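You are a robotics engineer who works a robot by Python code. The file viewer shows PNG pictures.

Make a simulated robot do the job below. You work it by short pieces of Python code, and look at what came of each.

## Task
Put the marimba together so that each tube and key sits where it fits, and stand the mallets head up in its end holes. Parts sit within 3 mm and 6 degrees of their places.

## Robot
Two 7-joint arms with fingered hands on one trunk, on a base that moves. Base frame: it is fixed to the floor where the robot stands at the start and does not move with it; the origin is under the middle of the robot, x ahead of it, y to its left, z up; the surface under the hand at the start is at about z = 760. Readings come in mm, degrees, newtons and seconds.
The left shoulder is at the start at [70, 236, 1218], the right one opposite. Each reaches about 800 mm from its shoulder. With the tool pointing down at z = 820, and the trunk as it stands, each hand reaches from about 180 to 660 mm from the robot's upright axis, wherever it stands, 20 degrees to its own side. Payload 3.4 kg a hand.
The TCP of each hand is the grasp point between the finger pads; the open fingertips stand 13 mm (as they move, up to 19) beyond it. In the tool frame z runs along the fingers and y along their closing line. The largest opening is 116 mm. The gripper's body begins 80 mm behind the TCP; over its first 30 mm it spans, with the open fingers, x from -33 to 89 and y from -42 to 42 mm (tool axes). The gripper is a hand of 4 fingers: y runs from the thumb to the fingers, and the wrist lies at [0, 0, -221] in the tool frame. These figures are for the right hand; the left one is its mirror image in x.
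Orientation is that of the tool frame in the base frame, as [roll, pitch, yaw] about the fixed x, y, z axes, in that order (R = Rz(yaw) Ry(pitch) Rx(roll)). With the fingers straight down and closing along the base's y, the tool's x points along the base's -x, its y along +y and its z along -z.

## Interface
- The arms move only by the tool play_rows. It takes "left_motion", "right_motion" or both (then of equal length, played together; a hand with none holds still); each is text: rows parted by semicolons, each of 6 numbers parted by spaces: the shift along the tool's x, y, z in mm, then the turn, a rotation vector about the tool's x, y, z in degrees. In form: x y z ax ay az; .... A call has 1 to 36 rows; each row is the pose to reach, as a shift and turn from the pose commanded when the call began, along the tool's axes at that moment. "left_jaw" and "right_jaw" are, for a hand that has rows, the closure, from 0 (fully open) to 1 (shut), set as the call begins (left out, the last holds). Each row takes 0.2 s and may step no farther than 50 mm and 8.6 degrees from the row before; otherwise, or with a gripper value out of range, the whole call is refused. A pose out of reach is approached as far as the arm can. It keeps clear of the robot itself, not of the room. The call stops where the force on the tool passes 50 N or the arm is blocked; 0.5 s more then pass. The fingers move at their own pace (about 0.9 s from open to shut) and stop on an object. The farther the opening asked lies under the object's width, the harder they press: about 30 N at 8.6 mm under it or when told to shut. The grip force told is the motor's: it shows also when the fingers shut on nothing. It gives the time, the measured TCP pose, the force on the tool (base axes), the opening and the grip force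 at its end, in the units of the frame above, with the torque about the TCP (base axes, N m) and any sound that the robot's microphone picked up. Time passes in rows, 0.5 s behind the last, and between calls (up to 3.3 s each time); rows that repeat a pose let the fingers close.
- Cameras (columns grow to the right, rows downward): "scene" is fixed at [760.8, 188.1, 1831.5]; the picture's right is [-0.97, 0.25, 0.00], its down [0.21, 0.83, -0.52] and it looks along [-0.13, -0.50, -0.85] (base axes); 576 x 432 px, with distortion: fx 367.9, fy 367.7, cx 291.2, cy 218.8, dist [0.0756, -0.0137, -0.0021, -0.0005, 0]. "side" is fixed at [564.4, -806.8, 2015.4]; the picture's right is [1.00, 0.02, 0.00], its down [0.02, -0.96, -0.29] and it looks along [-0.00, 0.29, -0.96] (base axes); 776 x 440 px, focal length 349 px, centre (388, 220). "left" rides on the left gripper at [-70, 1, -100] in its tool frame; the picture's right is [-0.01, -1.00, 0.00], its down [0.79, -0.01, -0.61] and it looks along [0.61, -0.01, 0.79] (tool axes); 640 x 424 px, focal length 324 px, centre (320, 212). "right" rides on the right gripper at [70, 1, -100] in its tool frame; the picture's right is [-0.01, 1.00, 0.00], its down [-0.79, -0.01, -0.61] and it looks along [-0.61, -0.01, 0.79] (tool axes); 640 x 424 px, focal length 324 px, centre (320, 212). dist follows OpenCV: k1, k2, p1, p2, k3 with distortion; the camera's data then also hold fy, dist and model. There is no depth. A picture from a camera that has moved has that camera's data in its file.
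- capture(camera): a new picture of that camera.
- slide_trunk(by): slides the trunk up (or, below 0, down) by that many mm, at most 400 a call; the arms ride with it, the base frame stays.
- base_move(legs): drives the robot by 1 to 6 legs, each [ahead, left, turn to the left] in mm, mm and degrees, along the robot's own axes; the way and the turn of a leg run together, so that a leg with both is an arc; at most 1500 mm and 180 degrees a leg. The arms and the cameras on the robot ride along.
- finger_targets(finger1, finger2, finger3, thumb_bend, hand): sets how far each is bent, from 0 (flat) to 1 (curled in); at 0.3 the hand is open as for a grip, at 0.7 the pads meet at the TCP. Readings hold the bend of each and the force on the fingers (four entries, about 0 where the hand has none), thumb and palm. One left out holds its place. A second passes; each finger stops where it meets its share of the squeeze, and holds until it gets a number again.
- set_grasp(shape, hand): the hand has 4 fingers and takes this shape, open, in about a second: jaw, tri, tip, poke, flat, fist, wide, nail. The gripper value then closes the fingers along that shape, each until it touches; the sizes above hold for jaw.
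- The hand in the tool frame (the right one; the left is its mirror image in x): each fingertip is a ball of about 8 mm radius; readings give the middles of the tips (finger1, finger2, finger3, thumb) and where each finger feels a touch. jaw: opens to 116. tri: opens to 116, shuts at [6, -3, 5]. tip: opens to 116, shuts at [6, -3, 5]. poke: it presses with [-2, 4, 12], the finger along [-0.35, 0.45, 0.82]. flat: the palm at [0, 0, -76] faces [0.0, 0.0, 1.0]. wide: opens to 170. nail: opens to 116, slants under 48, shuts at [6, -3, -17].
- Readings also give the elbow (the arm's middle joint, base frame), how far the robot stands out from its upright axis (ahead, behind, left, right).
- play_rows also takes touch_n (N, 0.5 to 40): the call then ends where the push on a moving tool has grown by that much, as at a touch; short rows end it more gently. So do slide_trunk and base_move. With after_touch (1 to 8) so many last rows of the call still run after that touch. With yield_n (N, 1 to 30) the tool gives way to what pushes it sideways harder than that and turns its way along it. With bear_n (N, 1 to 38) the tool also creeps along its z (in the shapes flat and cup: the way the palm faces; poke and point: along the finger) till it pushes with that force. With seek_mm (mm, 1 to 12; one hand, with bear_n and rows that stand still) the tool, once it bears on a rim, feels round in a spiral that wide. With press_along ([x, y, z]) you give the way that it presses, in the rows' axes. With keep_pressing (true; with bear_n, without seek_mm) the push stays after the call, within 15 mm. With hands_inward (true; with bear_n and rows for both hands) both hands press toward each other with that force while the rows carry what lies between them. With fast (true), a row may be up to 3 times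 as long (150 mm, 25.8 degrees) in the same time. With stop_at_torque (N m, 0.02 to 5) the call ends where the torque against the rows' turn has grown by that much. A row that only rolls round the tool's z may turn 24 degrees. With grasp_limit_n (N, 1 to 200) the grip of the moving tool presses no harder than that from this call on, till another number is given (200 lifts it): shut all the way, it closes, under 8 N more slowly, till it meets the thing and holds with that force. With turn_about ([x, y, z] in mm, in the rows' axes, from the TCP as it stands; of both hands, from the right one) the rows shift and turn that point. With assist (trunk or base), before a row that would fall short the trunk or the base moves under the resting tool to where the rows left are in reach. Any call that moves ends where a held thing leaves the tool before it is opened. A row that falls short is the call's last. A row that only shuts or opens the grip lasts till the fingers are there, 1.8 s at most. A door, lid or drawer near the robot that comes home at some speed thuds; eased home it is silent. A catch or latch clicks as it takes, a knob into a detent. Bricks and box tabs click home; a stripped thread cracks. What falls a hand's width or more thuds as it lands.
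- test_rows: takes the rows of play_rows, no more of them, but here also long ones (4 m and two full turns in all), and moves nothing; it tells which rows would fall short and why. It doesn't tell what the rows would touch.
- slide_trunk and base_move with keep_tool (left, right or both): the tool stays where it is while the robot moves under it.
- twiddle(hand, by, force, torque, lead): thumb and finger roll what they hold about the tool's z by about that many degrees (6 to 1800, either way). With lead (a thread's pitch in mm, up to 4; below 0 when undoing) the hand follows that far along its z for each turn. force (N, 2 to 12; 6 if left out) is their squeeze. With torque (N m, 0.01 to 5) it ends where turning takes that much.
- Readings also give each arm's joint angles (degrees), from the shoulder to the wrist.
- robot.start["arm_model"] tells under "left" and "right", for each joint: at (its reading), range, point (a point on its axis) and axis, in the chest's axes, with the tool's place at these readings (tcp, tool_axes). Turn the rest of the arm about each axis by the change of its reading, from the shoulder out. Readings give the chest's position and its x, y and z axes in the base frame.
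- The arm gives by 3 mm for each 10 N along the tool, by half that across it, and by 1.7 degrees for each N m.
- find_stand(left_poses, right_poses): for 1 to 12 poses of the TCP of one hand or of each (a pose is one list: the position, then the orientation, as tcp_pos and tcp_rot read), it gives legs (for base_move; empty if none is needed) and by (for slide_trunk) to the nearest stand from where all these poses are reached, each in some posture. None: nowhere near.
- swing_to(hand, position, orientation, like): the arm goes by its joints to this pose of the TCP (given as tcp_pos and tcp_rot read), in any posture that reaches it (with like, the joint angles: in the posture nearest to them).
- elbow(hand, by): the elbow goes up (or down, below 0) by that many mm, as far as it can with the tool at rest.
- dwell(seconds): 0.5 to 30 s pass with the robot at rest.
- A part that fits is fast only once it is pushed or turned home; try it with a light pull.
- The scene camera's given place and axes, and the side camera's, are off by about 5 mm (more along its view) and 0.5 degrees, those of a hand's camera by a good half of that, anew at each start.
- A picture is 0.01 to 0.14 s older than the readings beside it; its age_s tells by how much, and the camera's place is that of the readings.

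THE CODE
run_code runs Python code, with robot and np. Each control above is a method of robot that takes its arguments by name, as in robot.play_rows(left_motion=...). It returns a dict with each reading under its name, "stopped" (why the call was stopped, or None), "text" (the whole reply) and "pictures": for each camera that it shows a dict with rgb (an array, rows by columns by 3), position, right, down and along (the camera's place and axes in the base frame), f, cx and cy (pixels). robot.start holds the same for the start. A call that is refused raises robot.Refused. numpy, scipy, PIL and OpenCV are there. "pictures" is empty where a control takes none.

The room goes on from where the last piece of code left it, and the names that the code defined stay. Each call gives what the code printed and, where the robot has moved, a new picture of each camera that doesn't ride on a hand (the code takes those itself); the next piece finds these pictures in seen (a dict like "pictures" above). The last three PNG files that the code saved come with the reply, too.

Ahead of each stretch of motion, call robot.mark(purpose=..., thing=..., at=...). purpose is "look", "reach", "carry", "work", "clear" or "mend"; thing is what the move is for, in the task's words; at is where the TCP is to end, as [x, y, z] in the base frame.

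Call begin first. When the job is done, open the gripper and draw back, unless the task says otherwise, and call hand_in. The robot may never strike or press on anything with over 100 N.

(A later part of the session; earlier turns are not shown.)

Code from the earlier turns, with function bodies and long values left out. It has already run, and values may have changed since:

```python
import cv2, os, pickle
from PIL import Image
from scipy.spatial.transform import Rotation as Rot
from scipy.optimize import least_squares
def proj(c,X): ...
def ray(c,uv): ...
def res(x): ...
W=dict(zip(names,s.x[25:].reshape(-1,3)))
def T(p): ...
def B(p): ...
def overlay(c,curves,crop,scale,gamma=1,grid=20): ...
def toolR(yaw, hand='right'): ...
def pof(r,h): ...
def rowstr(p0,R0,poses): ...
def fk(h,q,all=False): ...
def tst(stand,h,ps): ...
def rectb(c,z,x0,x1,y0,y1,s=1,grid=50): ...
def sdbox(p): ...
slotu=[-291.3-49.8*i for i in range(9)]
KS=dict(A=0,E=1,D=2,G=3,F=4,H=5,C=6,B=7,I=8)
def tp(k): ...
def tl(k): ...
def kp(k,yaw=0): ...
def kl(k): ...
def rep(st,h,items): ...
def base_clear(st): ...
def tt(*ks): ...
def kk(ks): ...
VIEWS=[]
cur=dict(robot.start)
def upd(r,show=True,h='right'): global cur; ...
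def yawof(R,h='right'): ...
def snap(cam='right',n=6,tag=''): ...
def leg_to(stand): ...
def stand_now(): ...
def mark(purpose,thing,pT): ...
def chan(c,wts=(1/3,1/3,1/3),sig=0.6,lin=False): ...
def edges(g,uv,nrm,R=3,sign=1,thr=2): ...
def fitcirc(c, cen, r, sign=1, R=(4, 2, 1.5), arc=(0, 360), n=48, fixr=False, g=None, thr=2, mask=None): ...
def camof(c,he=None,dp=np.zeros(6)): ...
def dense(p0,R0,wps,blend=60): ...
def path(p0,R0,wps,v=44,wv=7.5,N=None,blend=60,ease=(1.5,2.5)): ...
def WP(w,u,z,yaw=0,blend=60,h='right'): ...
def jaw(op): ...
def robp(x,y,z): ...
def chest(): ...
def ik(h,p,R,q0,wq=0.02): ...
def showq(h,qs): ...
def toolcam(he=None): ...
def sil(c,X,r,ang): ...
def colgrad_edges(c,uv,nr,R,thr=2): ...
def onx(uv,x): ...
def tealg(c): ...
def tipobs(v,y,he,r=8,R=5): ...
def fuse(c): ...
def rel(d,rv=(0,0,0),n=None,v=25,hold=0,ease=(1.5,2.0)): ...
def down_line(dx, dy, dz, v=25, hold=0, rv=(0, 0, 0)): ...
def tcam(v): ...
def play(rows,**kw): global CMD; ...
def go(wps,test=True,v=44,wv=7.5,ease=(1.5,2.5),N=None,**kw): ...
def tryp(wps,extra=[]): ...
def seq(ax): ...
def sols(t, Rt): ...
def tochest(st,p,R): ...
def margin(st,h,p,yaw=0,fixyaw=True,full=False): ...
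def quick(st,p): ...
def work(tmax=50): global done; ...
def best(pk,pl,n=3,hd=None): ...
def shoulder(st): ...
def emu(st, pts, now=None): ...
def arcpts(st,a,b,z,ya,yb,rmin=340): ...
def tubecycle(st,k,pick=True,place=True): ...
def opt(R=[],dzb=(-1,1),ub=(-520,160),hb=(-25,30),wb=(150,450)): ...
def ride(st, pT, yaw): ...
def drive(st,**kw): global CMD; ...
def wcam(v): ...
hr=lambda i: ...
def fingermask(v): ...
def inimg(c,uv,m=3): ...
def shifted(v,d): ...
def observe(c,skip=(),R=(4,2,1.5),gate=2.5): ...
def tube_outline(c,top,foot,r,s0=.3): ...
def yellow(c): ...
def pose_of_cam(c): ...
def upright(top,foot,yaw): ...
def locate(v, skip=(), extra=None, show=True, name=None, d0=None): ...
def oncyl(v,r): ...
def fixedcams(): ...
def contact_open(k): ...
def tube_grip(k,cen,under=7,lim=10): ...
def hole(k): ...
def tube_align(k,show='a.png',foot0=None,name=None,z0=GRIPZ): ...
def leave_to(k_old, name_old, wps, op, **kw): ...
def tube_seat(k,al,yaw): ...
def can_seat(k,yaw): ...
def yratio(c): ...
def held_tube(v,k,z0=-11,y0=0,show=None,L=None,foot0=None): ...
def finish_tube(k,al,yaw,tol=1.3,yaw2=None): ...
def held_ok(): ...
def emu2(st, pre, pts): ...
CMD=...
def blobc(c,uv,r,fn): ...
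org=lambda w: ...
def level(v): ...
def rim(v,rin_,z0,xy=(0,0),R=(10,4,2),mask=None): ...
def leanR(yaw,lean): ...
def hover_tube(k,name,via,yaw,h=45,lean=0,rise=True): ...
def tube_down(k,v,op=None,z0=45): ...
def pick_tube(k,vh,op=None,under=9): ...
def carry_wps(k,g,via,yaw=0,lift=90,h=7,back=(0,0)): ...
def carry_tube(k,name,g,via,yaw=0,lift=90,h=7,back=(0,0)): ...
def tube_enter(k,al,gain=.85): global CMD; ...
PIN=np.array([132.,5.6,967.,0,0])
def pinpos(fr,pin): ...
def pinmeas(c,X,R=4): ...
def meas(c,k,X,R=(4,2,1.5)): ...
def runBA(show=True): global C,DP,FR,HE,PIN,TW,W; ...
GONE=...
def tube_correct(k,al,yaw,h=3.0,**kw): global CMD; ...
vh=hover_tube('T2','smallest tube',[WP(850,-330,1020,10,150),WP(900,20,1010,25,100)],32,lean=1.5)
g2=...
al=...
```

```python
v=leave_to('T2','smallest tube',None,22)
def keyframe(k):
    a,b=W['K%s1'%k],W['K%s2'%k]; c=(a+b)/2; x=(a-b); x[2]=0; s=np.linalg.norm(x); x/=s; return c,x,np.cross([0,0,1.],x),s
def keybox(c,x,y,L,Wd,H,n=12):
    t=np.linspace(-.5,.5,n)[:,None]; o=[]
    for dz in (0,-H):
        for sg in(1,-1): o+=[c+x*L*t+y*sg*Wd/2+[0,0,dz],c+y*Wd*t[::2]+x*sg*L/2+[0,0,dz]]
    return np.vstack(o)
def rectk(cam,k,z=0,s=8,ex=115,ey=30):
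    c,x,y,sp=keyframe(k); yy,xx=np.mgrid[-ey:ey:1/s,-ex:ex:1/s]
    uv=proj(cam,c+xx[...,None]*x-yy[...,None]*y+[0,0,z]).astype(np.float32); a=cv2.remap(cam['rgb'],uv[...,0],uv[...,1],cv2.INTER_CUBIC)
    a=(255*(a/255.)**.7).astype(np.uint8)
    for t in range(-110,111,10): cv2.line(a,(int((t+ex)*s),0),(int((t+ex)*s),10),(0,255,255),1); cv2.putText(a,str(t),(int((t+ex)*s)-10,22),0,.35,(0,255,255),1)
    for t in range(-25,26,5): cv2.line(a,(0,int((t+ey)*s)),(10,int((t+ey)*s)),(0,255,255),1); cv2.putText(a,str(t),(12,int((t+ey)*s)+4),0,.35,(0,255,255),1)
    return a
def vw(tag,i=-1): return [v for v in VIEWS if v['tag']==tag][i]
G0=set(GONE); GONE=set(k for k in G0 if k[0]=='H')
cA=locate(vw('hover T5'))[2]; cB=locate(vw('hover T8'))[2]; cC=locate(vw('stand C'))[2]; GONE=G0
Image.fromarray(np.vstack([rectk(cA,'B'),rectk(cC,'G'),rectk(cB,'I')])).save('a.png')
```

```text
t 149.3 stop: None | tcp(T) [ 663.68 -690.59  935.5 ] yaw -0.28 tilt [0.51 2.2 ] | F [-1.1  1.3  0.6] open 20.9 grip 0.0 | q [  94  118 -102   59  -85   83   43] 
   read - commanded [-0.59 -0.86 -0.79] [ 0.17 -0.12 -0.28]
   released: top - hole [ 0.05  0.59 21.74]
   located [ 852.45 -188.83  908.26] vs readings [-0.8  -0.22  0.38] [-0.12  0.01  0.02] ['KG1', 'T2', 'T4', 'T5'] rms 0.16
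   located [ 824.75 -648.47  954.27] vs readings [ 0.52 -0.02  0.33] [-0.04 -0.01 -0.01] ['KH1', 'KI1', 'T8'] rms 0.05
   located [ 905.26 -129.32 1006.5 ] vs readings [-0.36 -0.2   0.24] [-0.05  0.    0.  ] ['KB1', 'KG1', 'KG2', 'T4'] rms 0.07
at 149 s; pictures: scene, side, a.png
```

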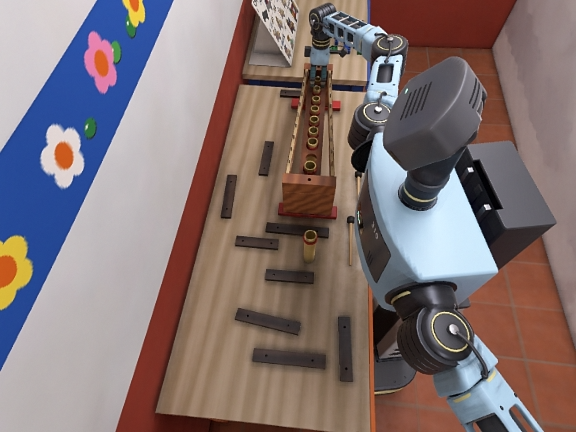

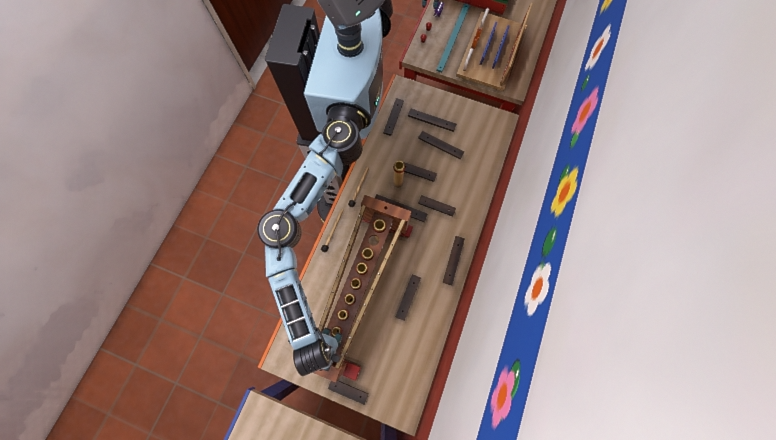

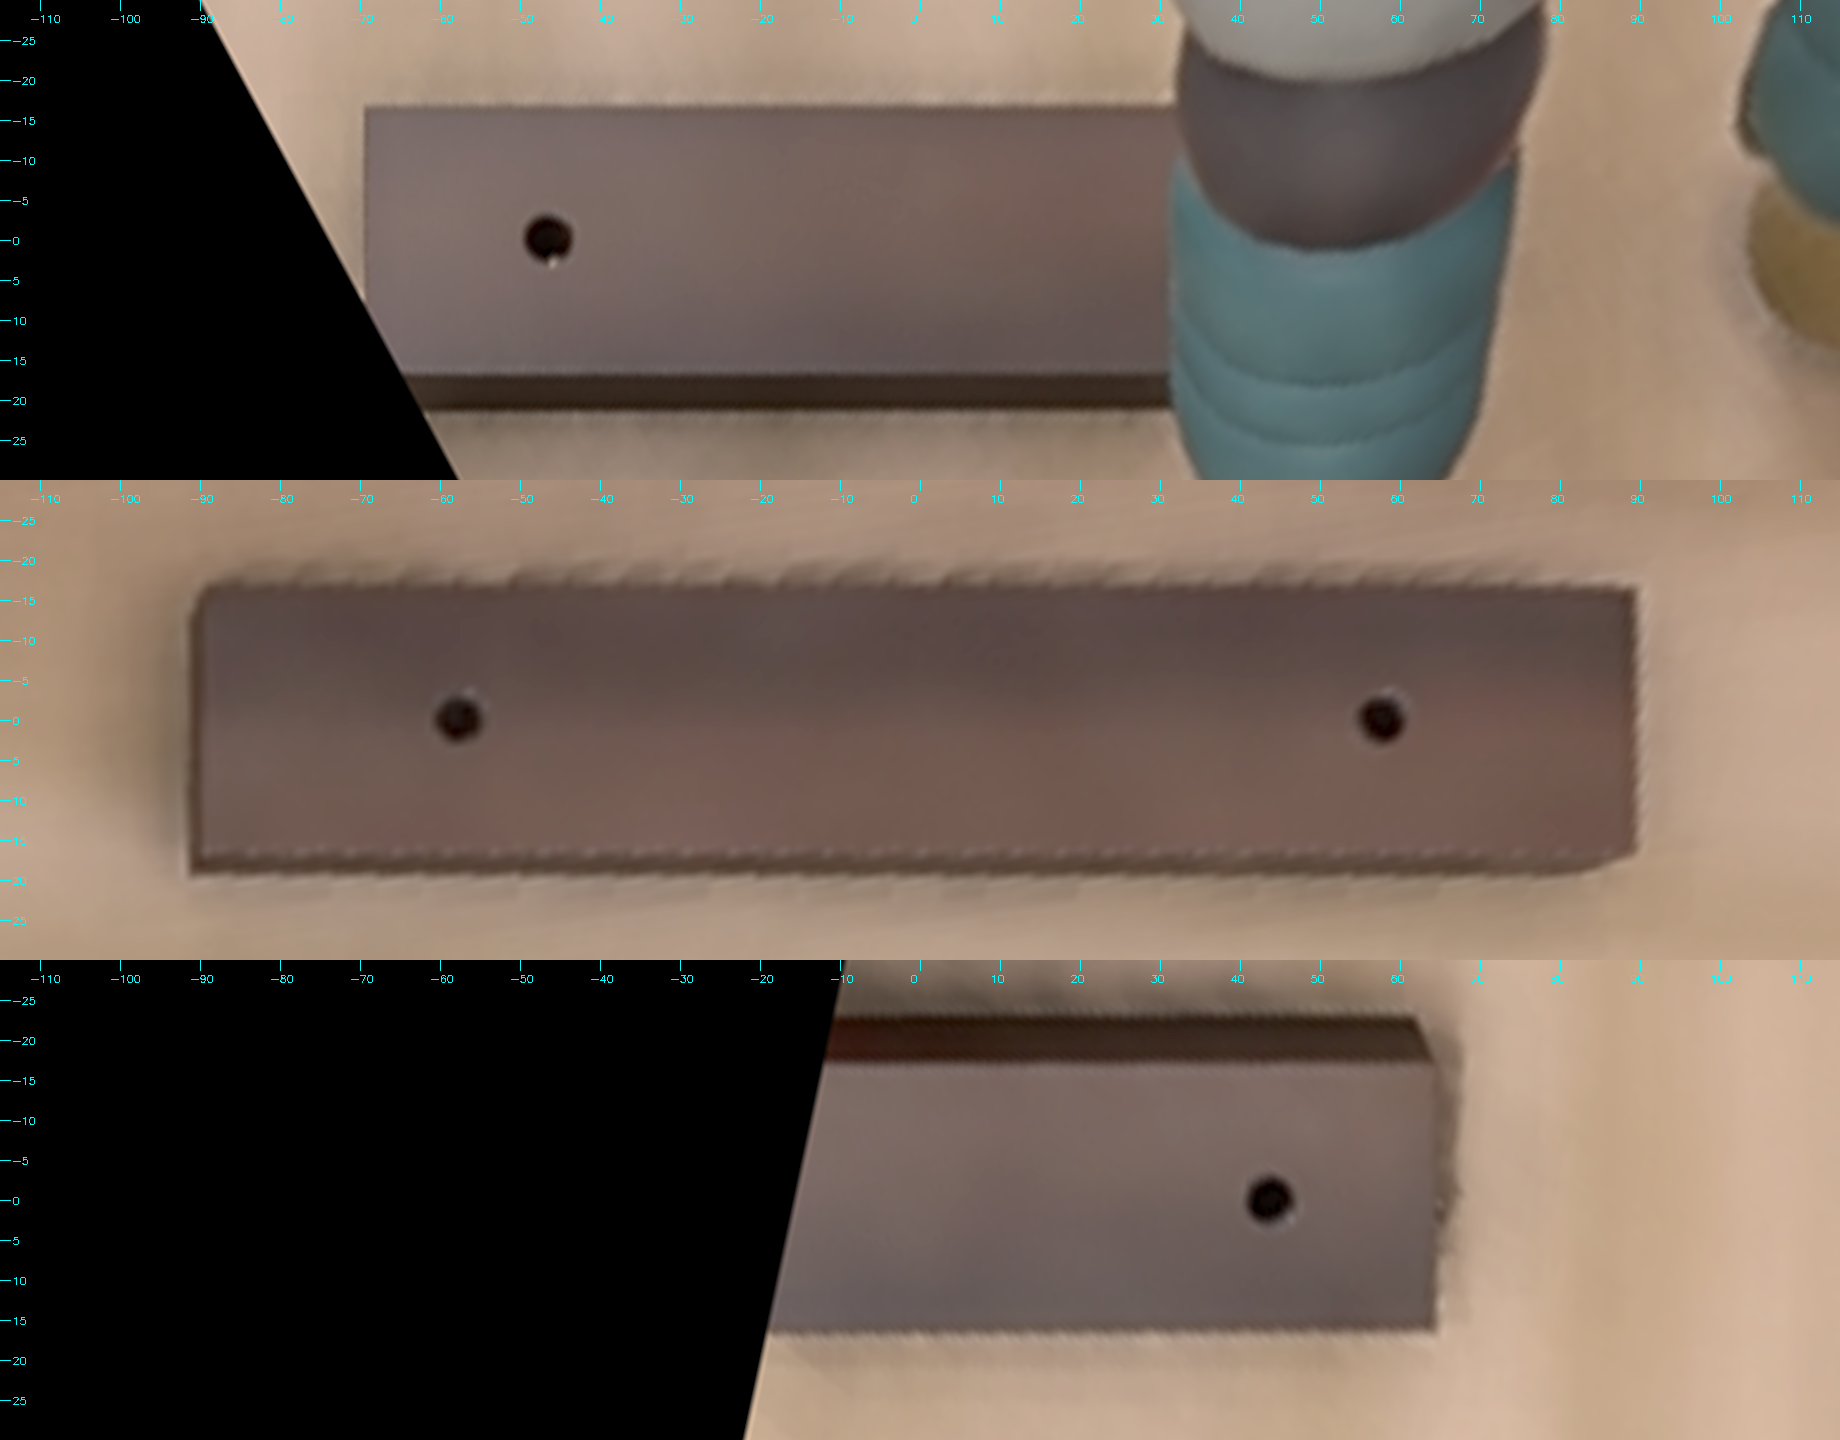

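```python
runBA(show=False)
KL={k:209.-10*KS[k] for k in KS}; KSP={k:PIN[0]-PIN[1]*KS[k] for k in KS}
print({k:(round(keyframe(k)[3],1),round(KSP[k],1)) for k in KS})
def keyyaw(k):
    x=T(keyframe(k)[1]); a=np.degrees(np.arctan2(x[1],x[0]))
    while a<-50: a+=180
    while a>130: a-=180
    return a
def keycycle(st,k,pick=True,place=True):
    p=T(keyframe(k)[0]); u=slotu[KS[k]]; y=keyyaw(k)
    a=[(p[0],p[1],1005,y),(p[0],p[1],775,y),(p[0],p[1],1005,y)] if pick else []
    b=[(665,u,1005,0),(665,u,958,0),(665,u,1005,0)] if place else []
    return a+(arcpts(st,p,(665,u),1005,y,0) if pick and place else [])+b
p=T(CMD[0]); st=tuple(stand_now())+(0,)
for ks in ['BH','HG','GB','C','I']:
    print(ks,[round(keyyaw(k),1) for k in ks],emu2(st,[(p[0],p[1],1005,0),(800,-500,1005,0)],sum([keycycle(st,k) for k in ks],[])))
```

```text
cost 86.31671554312442 HE [ 0.95  0.39  2.21  0.16 -0.19  0.13] frame [ 664.96 -492.02  919.44    0.01   49.98  771.9 ] pins [131.83   5.5  966.28  -0.14   0.08]
{'A': (np.float64(131.8), np.float64(131.8)), 'E': (np.float64(126.6), np.float64(126.3)), 'D': (np.float64(120.9), np.float64(120.8)), 'G': (np.float64(115.5), np.float64(115.3)), 'F': (np.float64(109.8), np.float64(109.8)), 'H': (np.float64(104.2), np.float64(104.4)), 'C': (np.float64(98.7), np.float64(98.9)), 'B': (np.float64(93.4), np.float64(93.4)), 'I': (np.float64(87.3), np.float64(87.9))}
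BH [np.float64(-1.1), np.float64(87.8)] ok
HG [np.float64(87.8), np.float64(92.9)] ok
GB [np.float64(92.9), np.float64(-1.1)] ok
C [np.float64(0.4)] row 3, 4, 5 (row 3: joint 4 at its end; short by 258.0 mm and 0.0 degrees
I [np.float64(-0.6)] row 3, 4, 5, 6 (row 3: the arm is stretched; short by 96.0 mm and 0.0 degrees
at 149 s; pictures: scene, side
```

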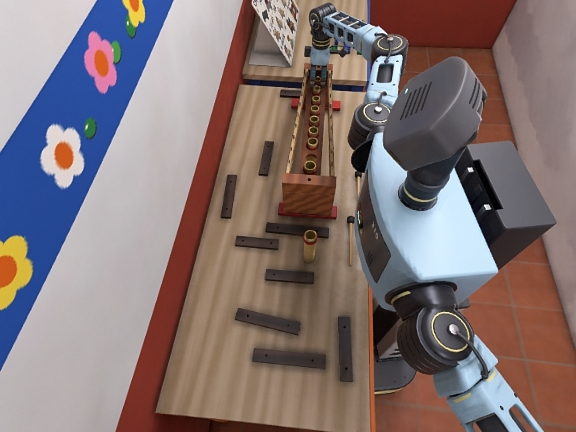

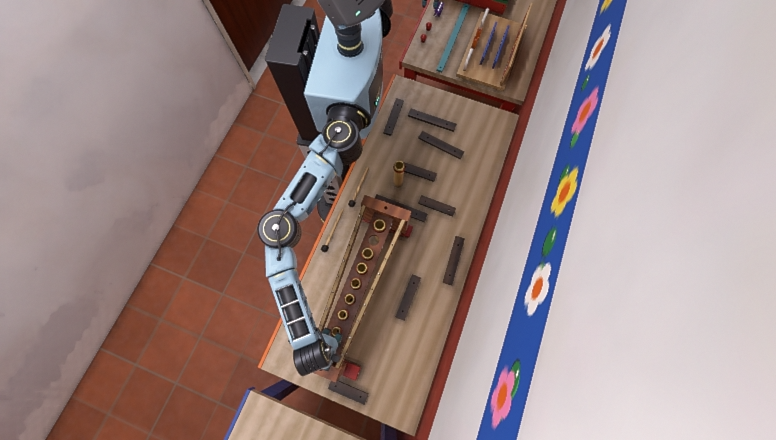

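```python
KN=dict(A='first key',E='second key',D='third key',G='fourth key',F='fifth key',H='sixth key',C='seventh key',B='eighth key',I='ninth key')
def keyoff(k): return max(0,KSP[k]/2-56)     # grip this far toward the camera's side, so that both holes stay in view
def keygrasp(k,off=None,lean=0):
    c=keyframe(k)[0]; R=leanR(keyyaw(k),lean); return c+R[:,0]*(keyoff(k) if off is None else off),R
def key_curves(x,k,R0):
    # x: middle of the top face and a turn, in the tool frame
    Rk=Rot.from_rotvec(x[3:6],degrees=True).as_matrix()@R0; s=KSP[k]; pts=[];out=[];kind=[]
    for sg in(1,-1):
        a=np.radians(np.arange(0,360,15)); d=np.c_[np.cos(a),np.sin(a),0*a]; pts.append([sg*s/2,0,0]+d*x[6]); out.append(d); kind+=[0 if sg>0 else 1]*len(a)
    t=np.linspace(-KL[k]/2+5,KL[k]/2-5,50)
    for sg in(1,-1): pts.append(np.c_[t,0*t+sg*x[7]/2,0*t]); out.append(np.tile([0,sg,0.],(len(t),1))); kind+=[2]*len(t)
    t=np.linspace(-12,12,9); pts.append(np.c_[0*t-KL[k]/2,t,0*t]); out.append(np.tile([-1,0,0.],(len(t),1))); kind+=[3]*len(t)
    return x[:3]+np.vstack(pts)@Rk.T,np.vstack(out)@Rk.T,np.array(kind),Rk
def finger_occ(v,uv):
    # is this pixel behind a finger?  (capsules along the fingers, from the tips' readings)
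    tc=toolcam(); d=ray(tc,uv); o=tc['position']; occ=np.zeros(len(uv),bool)
    for tip in v['tips']:
        sg=np.sign(tip[1]); y=abs(tip[1]); x=np.sign(tip[0])*19
        ch=[(np.array([x,sg*y,4.5]),8.6),(np.array([x,sg*(y+7),-11]),10),(np.array([x,sg*(48.4+(y-30.5)*.6),-40]),13),(np.array([x,sg*30,-78]),15)]
        for (a,ra),(b,rb) in zip(ch,ch[1:]):
            for t in np.linspace(0,1,8):
                q=a+(b-a)*t-o; occ|=np.linalg.norm(q-(d@q)[:,None]*d,axis=1)<ra+(rb-ra)*t+.5
    return occ
def fit_key(v,k,p0,R0,sig=(1.,1.),Rs=(7,3,2,1.5),show=None):
    # p0,R0: first guess in the tool frame; sig: how far roll and pitch may differ from R0
    c=tcam(v); g=chan(v,sig=.6); x=np.r_[p0,0,0,0,3,33.8]
    for it,Rr in enumerate(Rs):
        X,N_,kind,Rk=key_curves(x,k,R0); uv=proj(c,X); nr=proj(c,X+.1*N_)-uv; nr/=np.linalg.norm(nr,axis=1)[:,None]
        e,ok,b=edges(g,uv,nr,Rr,1,1.5); hs=kind<2
        e2,ok2,b2=edges(g,uv,nr,Rr,0,3); sd=kind>=2
        if it>=2: e[sd]=e2[sd]; ok[sd]=ok2[sd]
        ok&=~finger_occ(v,uv)
        wt=np.where(hs,1.,.6)
        s=least_squares(lambda x:np.r_[(((proj(c,key_curves(x,k,R0)[0])-e)*nr).sum(1)*wt)[ok]/.3,x[3]/sig[0],x[4]/sig[1],(x[6]-3)/.15,(x[7]-33.8)/.15,(x[:3]-p0)/8],x,loss='cauchy',f_scale=1 if it else 4); x=s.x
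    X,N_,kind,Rk=key_curves(x,k,R0); rs=np.abs(((proj(c,X)-e)*nr).sum(1))
    print('   key',k,'mid',x[:3],'turn',Rot.from_matrix(Rk).as_rotvec(degrees=True),'r %.2f w %.2f'%(x[6],x[7]),'good',[int((ok&(kind==j)&(rs<.6)).sum()) for j in range(4)])
    if show:
        a=overlay(c,[X[ok]],(200,0,440,400),3,gamma=.75); b=cv2.resize(v['rgb'],None,fx=1.5,fy=1.5,interpolation=cv2.INTER_CUBIC)
        Image.fromarray(np.hstack([a,np.pad(b,((0,a.shape[0]-b.shape[0]),(0,0),(0,0)))])).save(show)
    return x[:3],Rk,[int((ok&(kind==j)&(rs<.6)).sum()) for j in range(4)]
def hover_key(k,via,h=42,off=None,lean=0,rise=True,zup=1008,op=None):
    pg,R=keygrasp(k,off,lean); q=T(pg); p=T(CMD[0]); mark('reach',KN[k],q+[0,0,3])
    r=go(([(B([p[0],p[1],zup+4]),CMD[1],45)] if rise else [])+via+[(B([q[0],q[1],q[2]+h+70]),R,50),(B([q[0],q[1],q[2]+h]),R)],ease=(1.5,3.5),**({} if op is None else dict(right_jaw=jaw(op))))
    if r is None: return None
    v=snap(tag='hover K'+k); pp,RR,cc=locate(v)
    pk,Rk,gd=fit_key(v,k,RR.T@(keyframe(k)[0]-pp),RR.T@toolR(keyyaw(k)),sig=(.15,.15),show='a.png'); print('   map',RR.T@(keyframe(k)[0]-pp),'elbow',T(cur['right_elbow']))
    return dict(v=v,pk=pk,Rk=Rk,good=gd,p=pp,R=RR)
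GONE|={'H%d'%i for i in (1,3,4,5,6,7,8,9)}
hk=hover_key('H',[WP(830,-480,1005,75,90)])
```

```text
t 153.8 stop: None | tcp(T) [ 834.19 -459.42  813.3 ] yaw 87.72 tilt [0.  0.1] | F [ 0.75  0.59 -0.1 ] open 21.2 grip 0.1 | q [  76   96 -110   91  -89   57    8] 
   read - commanded [-0.36 -0.94 -0.62] [ 0.1  -0.01 -0.13]
   located [ 835.86 -459.05  814.28] vs readings [0.61 0.66 0.61] [ 0.01 -0.   -0.01] ['KH2'] rms 0.06
   key H mid [-0.37  0.99 42.29] turn [ 0.07  0.14 -0.43] r 3.12 w 33.71 good [24, 24, 62, 9]
   map [-0.47  1.3  42.36] elbow [ 578.38 -460.27 1203.7 ]
at 154 s; pictures: scene, side, a.png
```

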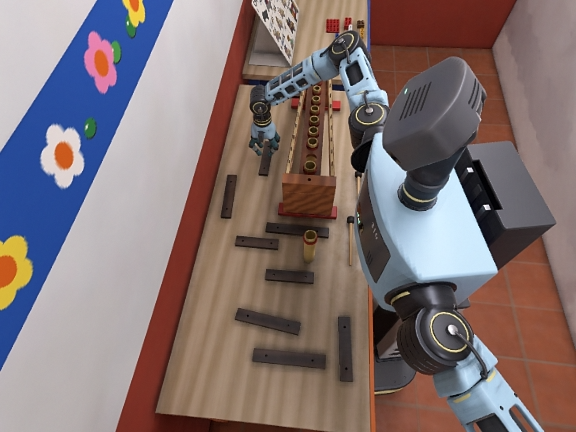

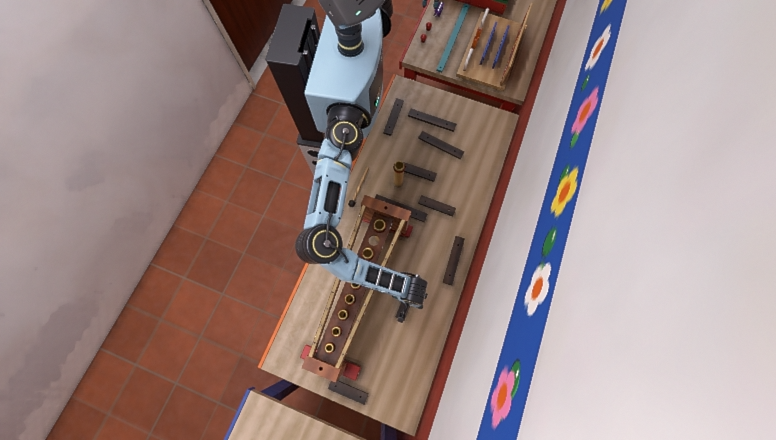

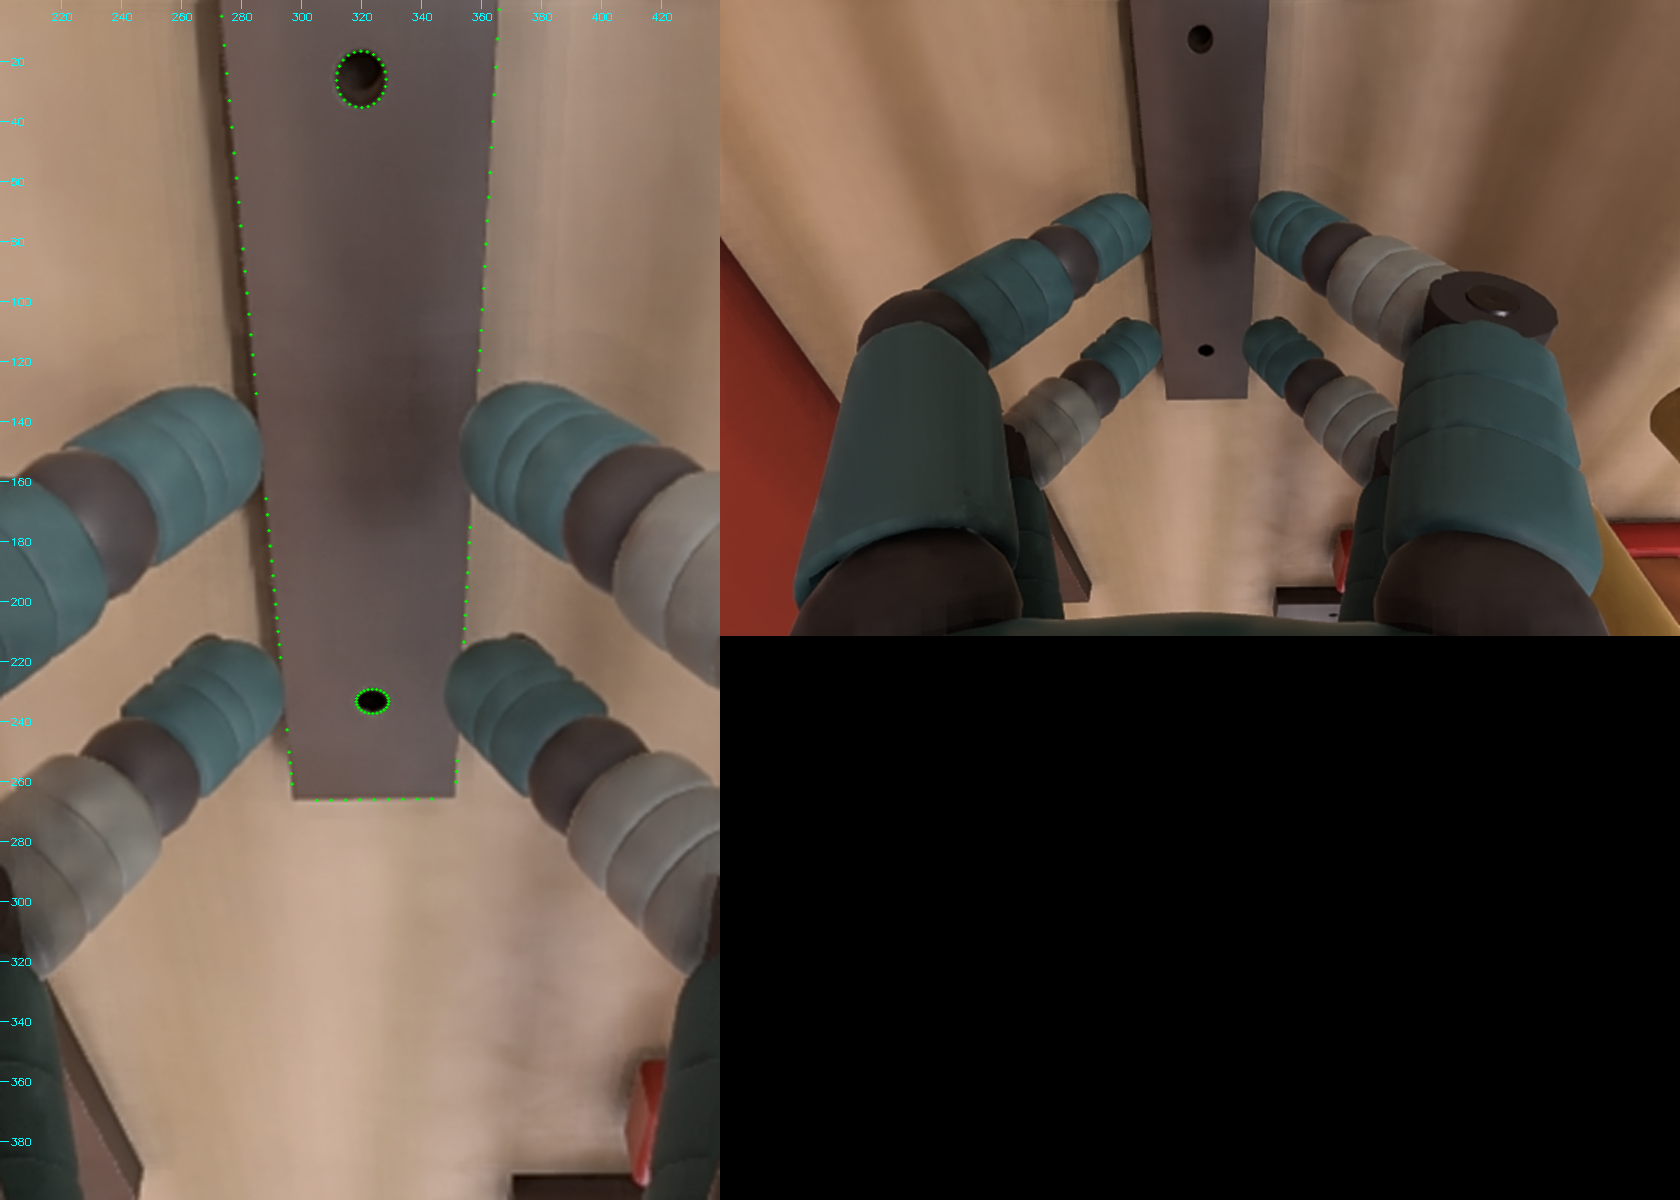

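```python
def key_down(k,hk,op=46,off=None):
    global CMD
    off=keyoff(k) if off is None else off
    lag=CMD[0]-hk['p']; CMD=[hk['p']+.3*lag,hk['R']]
    c=hk['p']+hk['R']@hk['pk']; Rk=hk['R']@hk['Rk']; Rg=hk.get('lean',np.eye(3))@toolR(yawof(Rk)); tgt=c+Rk[:,0]*off
    Pp=[(tgt+[0,0,z],Rg) for z in np.r_[np.linspace(hk['pk'][2]-5,10,max(2,int(np.ceil((hk['pk'][2]-15)/5))+1)),6.5,4,2,0]]
    r=play(rowstr(CMD[0],CMD[1],Pp),touch_n=3,right_jaw=jaw(op))
    v=snap(tag='at K'+k); pk,Rk,gd=fit_key(v,k,np.array([-off,0,3.]),v['tR'].T@toolR(keyyaw(k)),sig=(.15,.15),show='a.png'); print('   ',cur['right_finger forces'])
    return v,pk,Rk
def key_grip(k,pk,Rk,lim=16):
    r=play('0 0 0 0 0 0',right_jaw=jaw(22),grasp_limit_n=lim)
    print('   ',cur['right_finger forces'],cur['right_fingertips'],cur.get('right_touch'))
    v=snap(tag='grip K'+k); GONE.add('K'+k)
    pk,Rk,gd=fit_key(v,k,pk,Rk,sig=(.5,.5),show='b.png'); return dict(pk=pk,Rk=Rk,good=gd)
v,pk,Rk=key_down('H',hk)
if abs(pk[1])<2.5 and pk[2]<4.5: gk=key_grip('H',pk,Rk)
```

```text
t 156.4 stop: None | tcp(T) [ 834.02 -458.95  774.5 ] yaw 88.12 tilt [-0.1  0.1] | F [0.63 0.01 0.3 ] open 45.0 grip 0.0 | q [  72   90 -113   86  -86   49    7] 
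   read - commanded [-0.83 -0.34  2.5 ] [ 0.11  0.09 -0.02]
   key H mid [-0.18 -0.63  2.05] turn [0.08 0.09 0.02] r 3.14 w 33.67 good [21, 22, 85, 9]
    [0.0, 0.0, 0.0, 0.0, 0.6, 0.1]
t 157.1 stop: None | tcp(T) [ 833.96 -459.08  774.  ] yaw 88.12 tilt [-0.1  0.1] | F [ 1.01  0.15 -0.1 ] open 34.7 grip 16.5 | q [  72   90 -113   86  -86   49    7] 
   read - commanded [-0.89 -0.47  2.  ] [ 0.11  0.09 -0.02]
    [12.0, 12.3, 12.8, 0.0, 11.7, 0.0] [[18.1, 20.8, 3.3], [-18.7, 22.4, 3.1], [-19.2, -22.2, 3.4], [17.9, -23.1, 2.3]] [[17.7, 16.2, 2.9], [-19.1, 16.5, 2.7], [-17.7, -16.6, 3.1], [18.9, -18.5, 2.9]]
   key H mid [-0.19 -0.2   1.3 ] turn [-0.18  0.2  -0.78] r 3.11 w 33.65 good [19, 23, 59, 9]
at 157 s; pictures: scene, side, a.png, b.png
```

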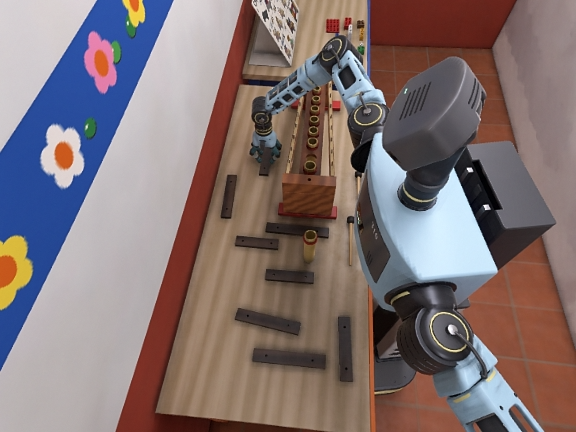

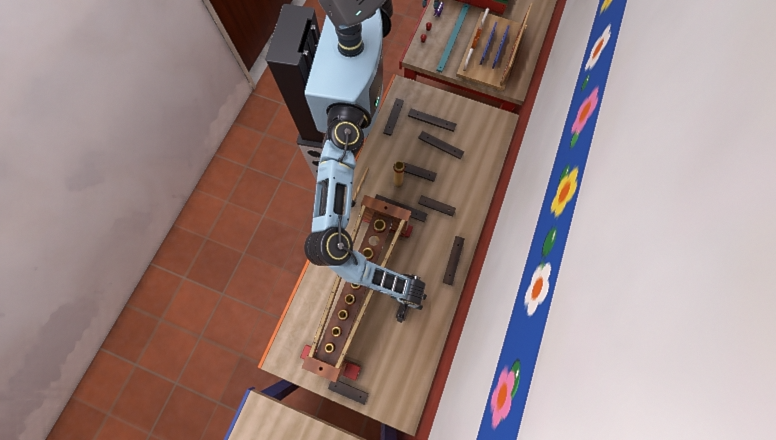

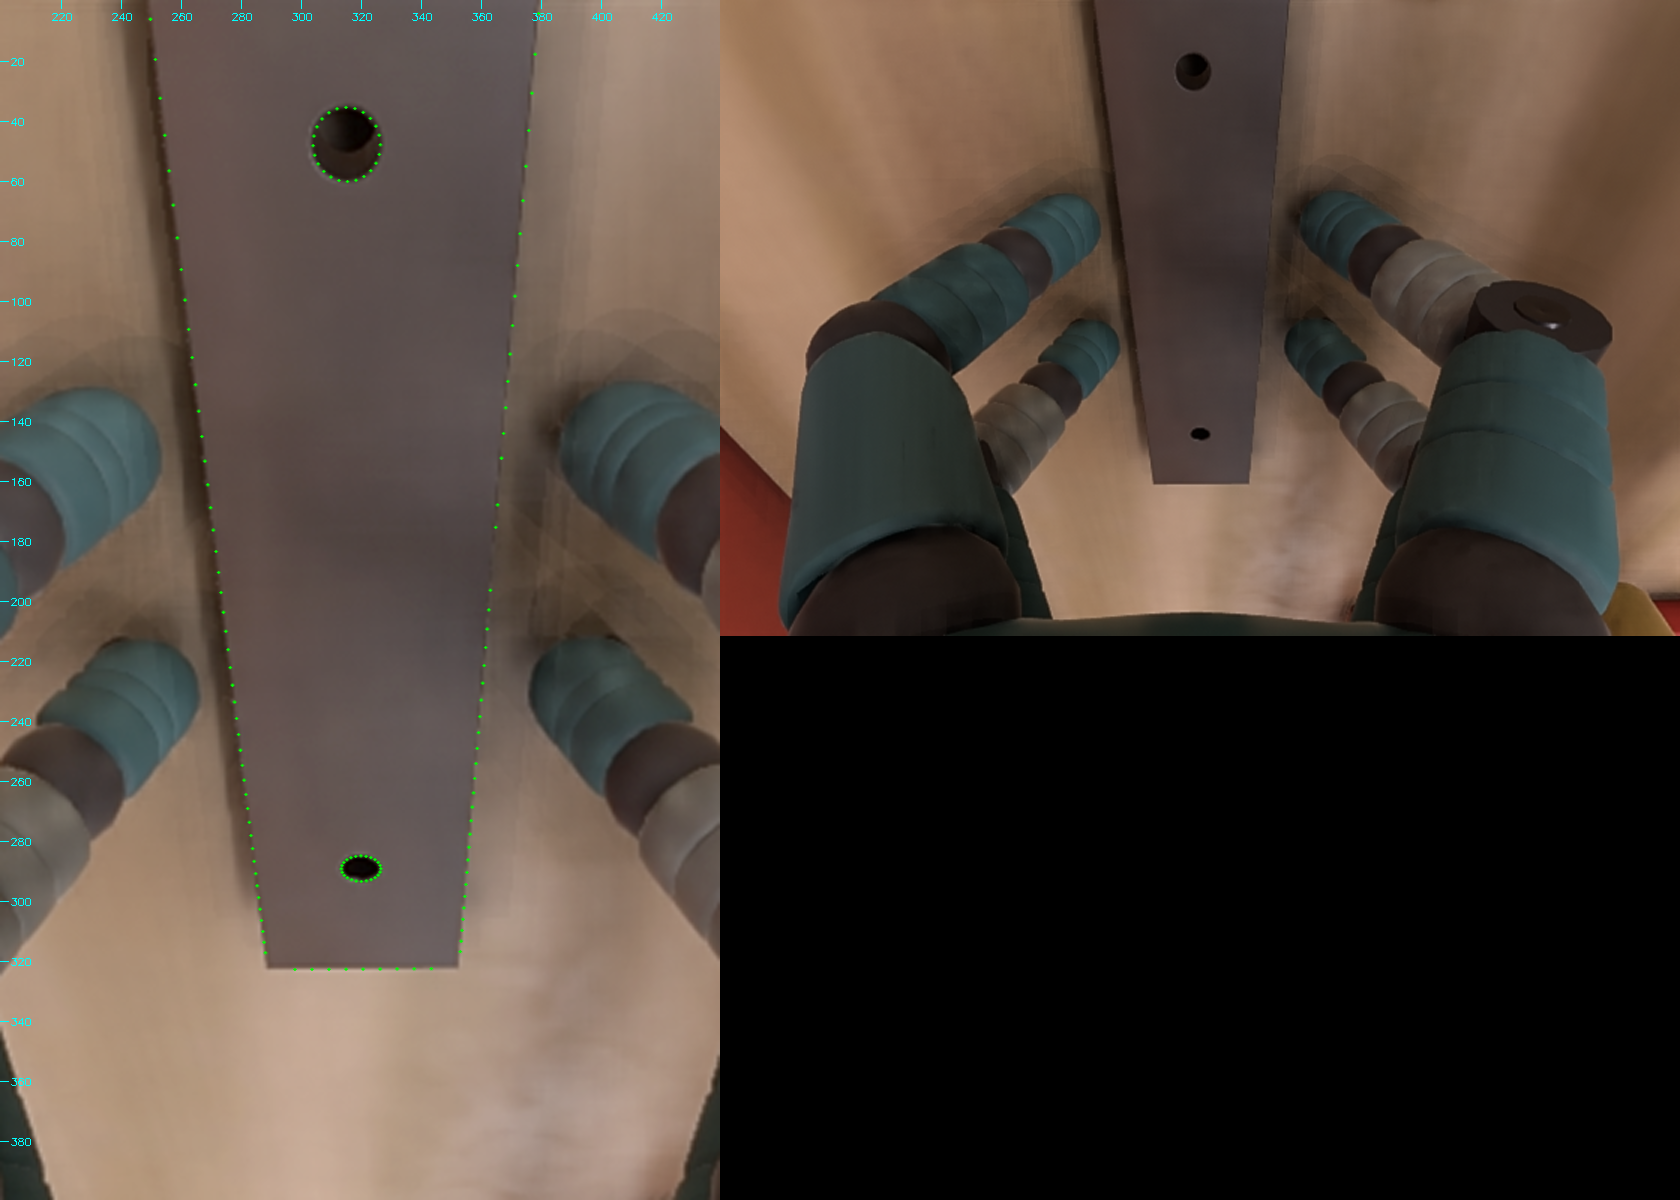

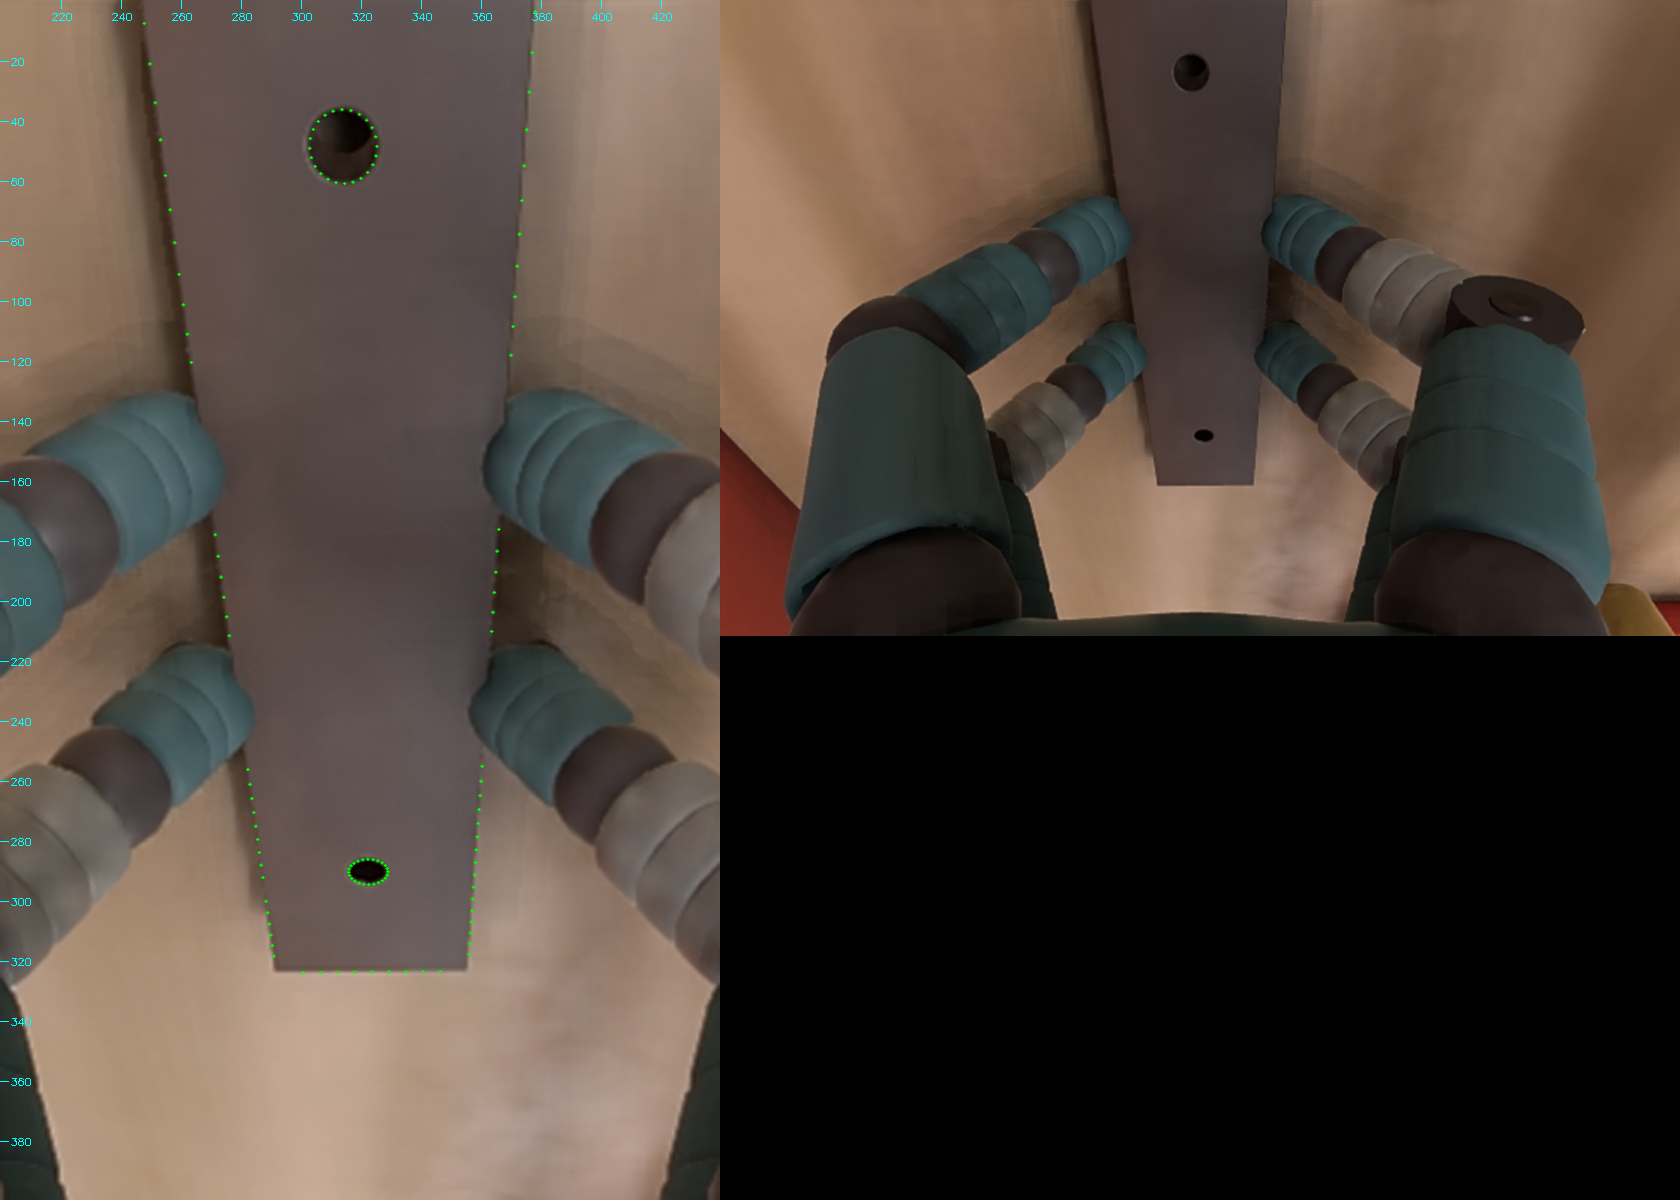

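```python
def pinmid(k): i=KS[k]+1; return (W['PN%d'%i]+W['PF%d'%i])/2
def pinR(k): i=KS[k]+1; d=T(W['PF%d'%i]-W['PN%d'%i]); return toolR(np.degrees(np.arctan2(d[1],d[0])))
def key_target(k,g,h):
    # tool pose that holds the key level, its underside h over the pin tips
    R=pinR(k)@g['Rk'].T; return pinmid(k)+[0,0,h+10]-R@g['pk'],R
def key_align(k,g,show='a.png',name=None):
    v=snap(tag='K%s over pins'%k); pk,Rk,gd=fit_key(v,k,g['pk'],g['Rk'],sig=(.7,1.),Rs=(8,3,2,1.5),show=show)
    i=KS[k]+1; p,R,c=locate(v,skip=['PN%d'%i,'PF%d'%i],name=name); e=[]
    for sg,nm in((1,'PN'),(-1,'PF')): e.append(T(p+R@(pk+Rk@[sg*KSP[k]/2,0,10])-W[nm+str(i)]))
    print('   hole - pin tip: near',e[0],'far',e[1],'fingers',cur['right_finger forces'])
    return dict(pk=pk,Rk=Rk,good=gd,p=p,R=R,e=np.array(e),v=v)
def carry_key(k,g,via,lift=150,h=5,back=(0,0),zc=1003):
    p=T(CMD[0]); pt,Rt=key_target(k,g,h); q=T(pt)
    wps=[(B([p[0]+back[0],p[1]+back[1],p[2]+lift]),CMD[1],70)]+via+[(B([q[0],q[1],zc]),Rt,22),(pt,Rt)]
    t=tryp(wps,[(pt-[0,0,h+20],Rt),(pt+[0,0,25],Rt)]); print('   ',t)
    if 'every row' not in t[1]: return None
    mark('carry',KN[k],[q[0],q[1],959])
    r=go(wps,ease=(2.5,4))
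    return None if r is None else key_align(k,g)
ak=carry_key('H',gk,[WP(815,-500,1010,35,60)],lift=140)
```

```text
(20, 'every row is in reach')
t 161.4 stop: None | tcp(T) [ 661.83 -540.2   985.  ] yaw -0.88 tilt [0.4  0.09] | F [-0.82 -0.08 -0.7 ] open 34.5 grip 15.9 | q [ 90 140 -90 111 -90  90  73] 
   read - commanded [-2.81  1.5   2.42] [ 0.28 -0.2  -0.11]
   key H mid [ 0.32 -0.39  0.33] turn [-0.04  0.84 -0.71] r 3.23 w 33.27 good [24, 9, 61, 9]
   located [ 661.92 -541.19  983.94] vs readings [ 0.43 -0.66 -0.61] [ 0.03 -0.07  0.01] ['PF3', 'PN5', 'PN7', 'PN8', 'PF9'] rms 0.15
   hole - pin tip: near [-3.3   0.48  7.66] far [-3.3   0.24  7.  ] fingers [12.1, 12.6, 12.7, 0.0, 11.6, 0.1]
at 161 s; pictures: scene, side, a.png
```

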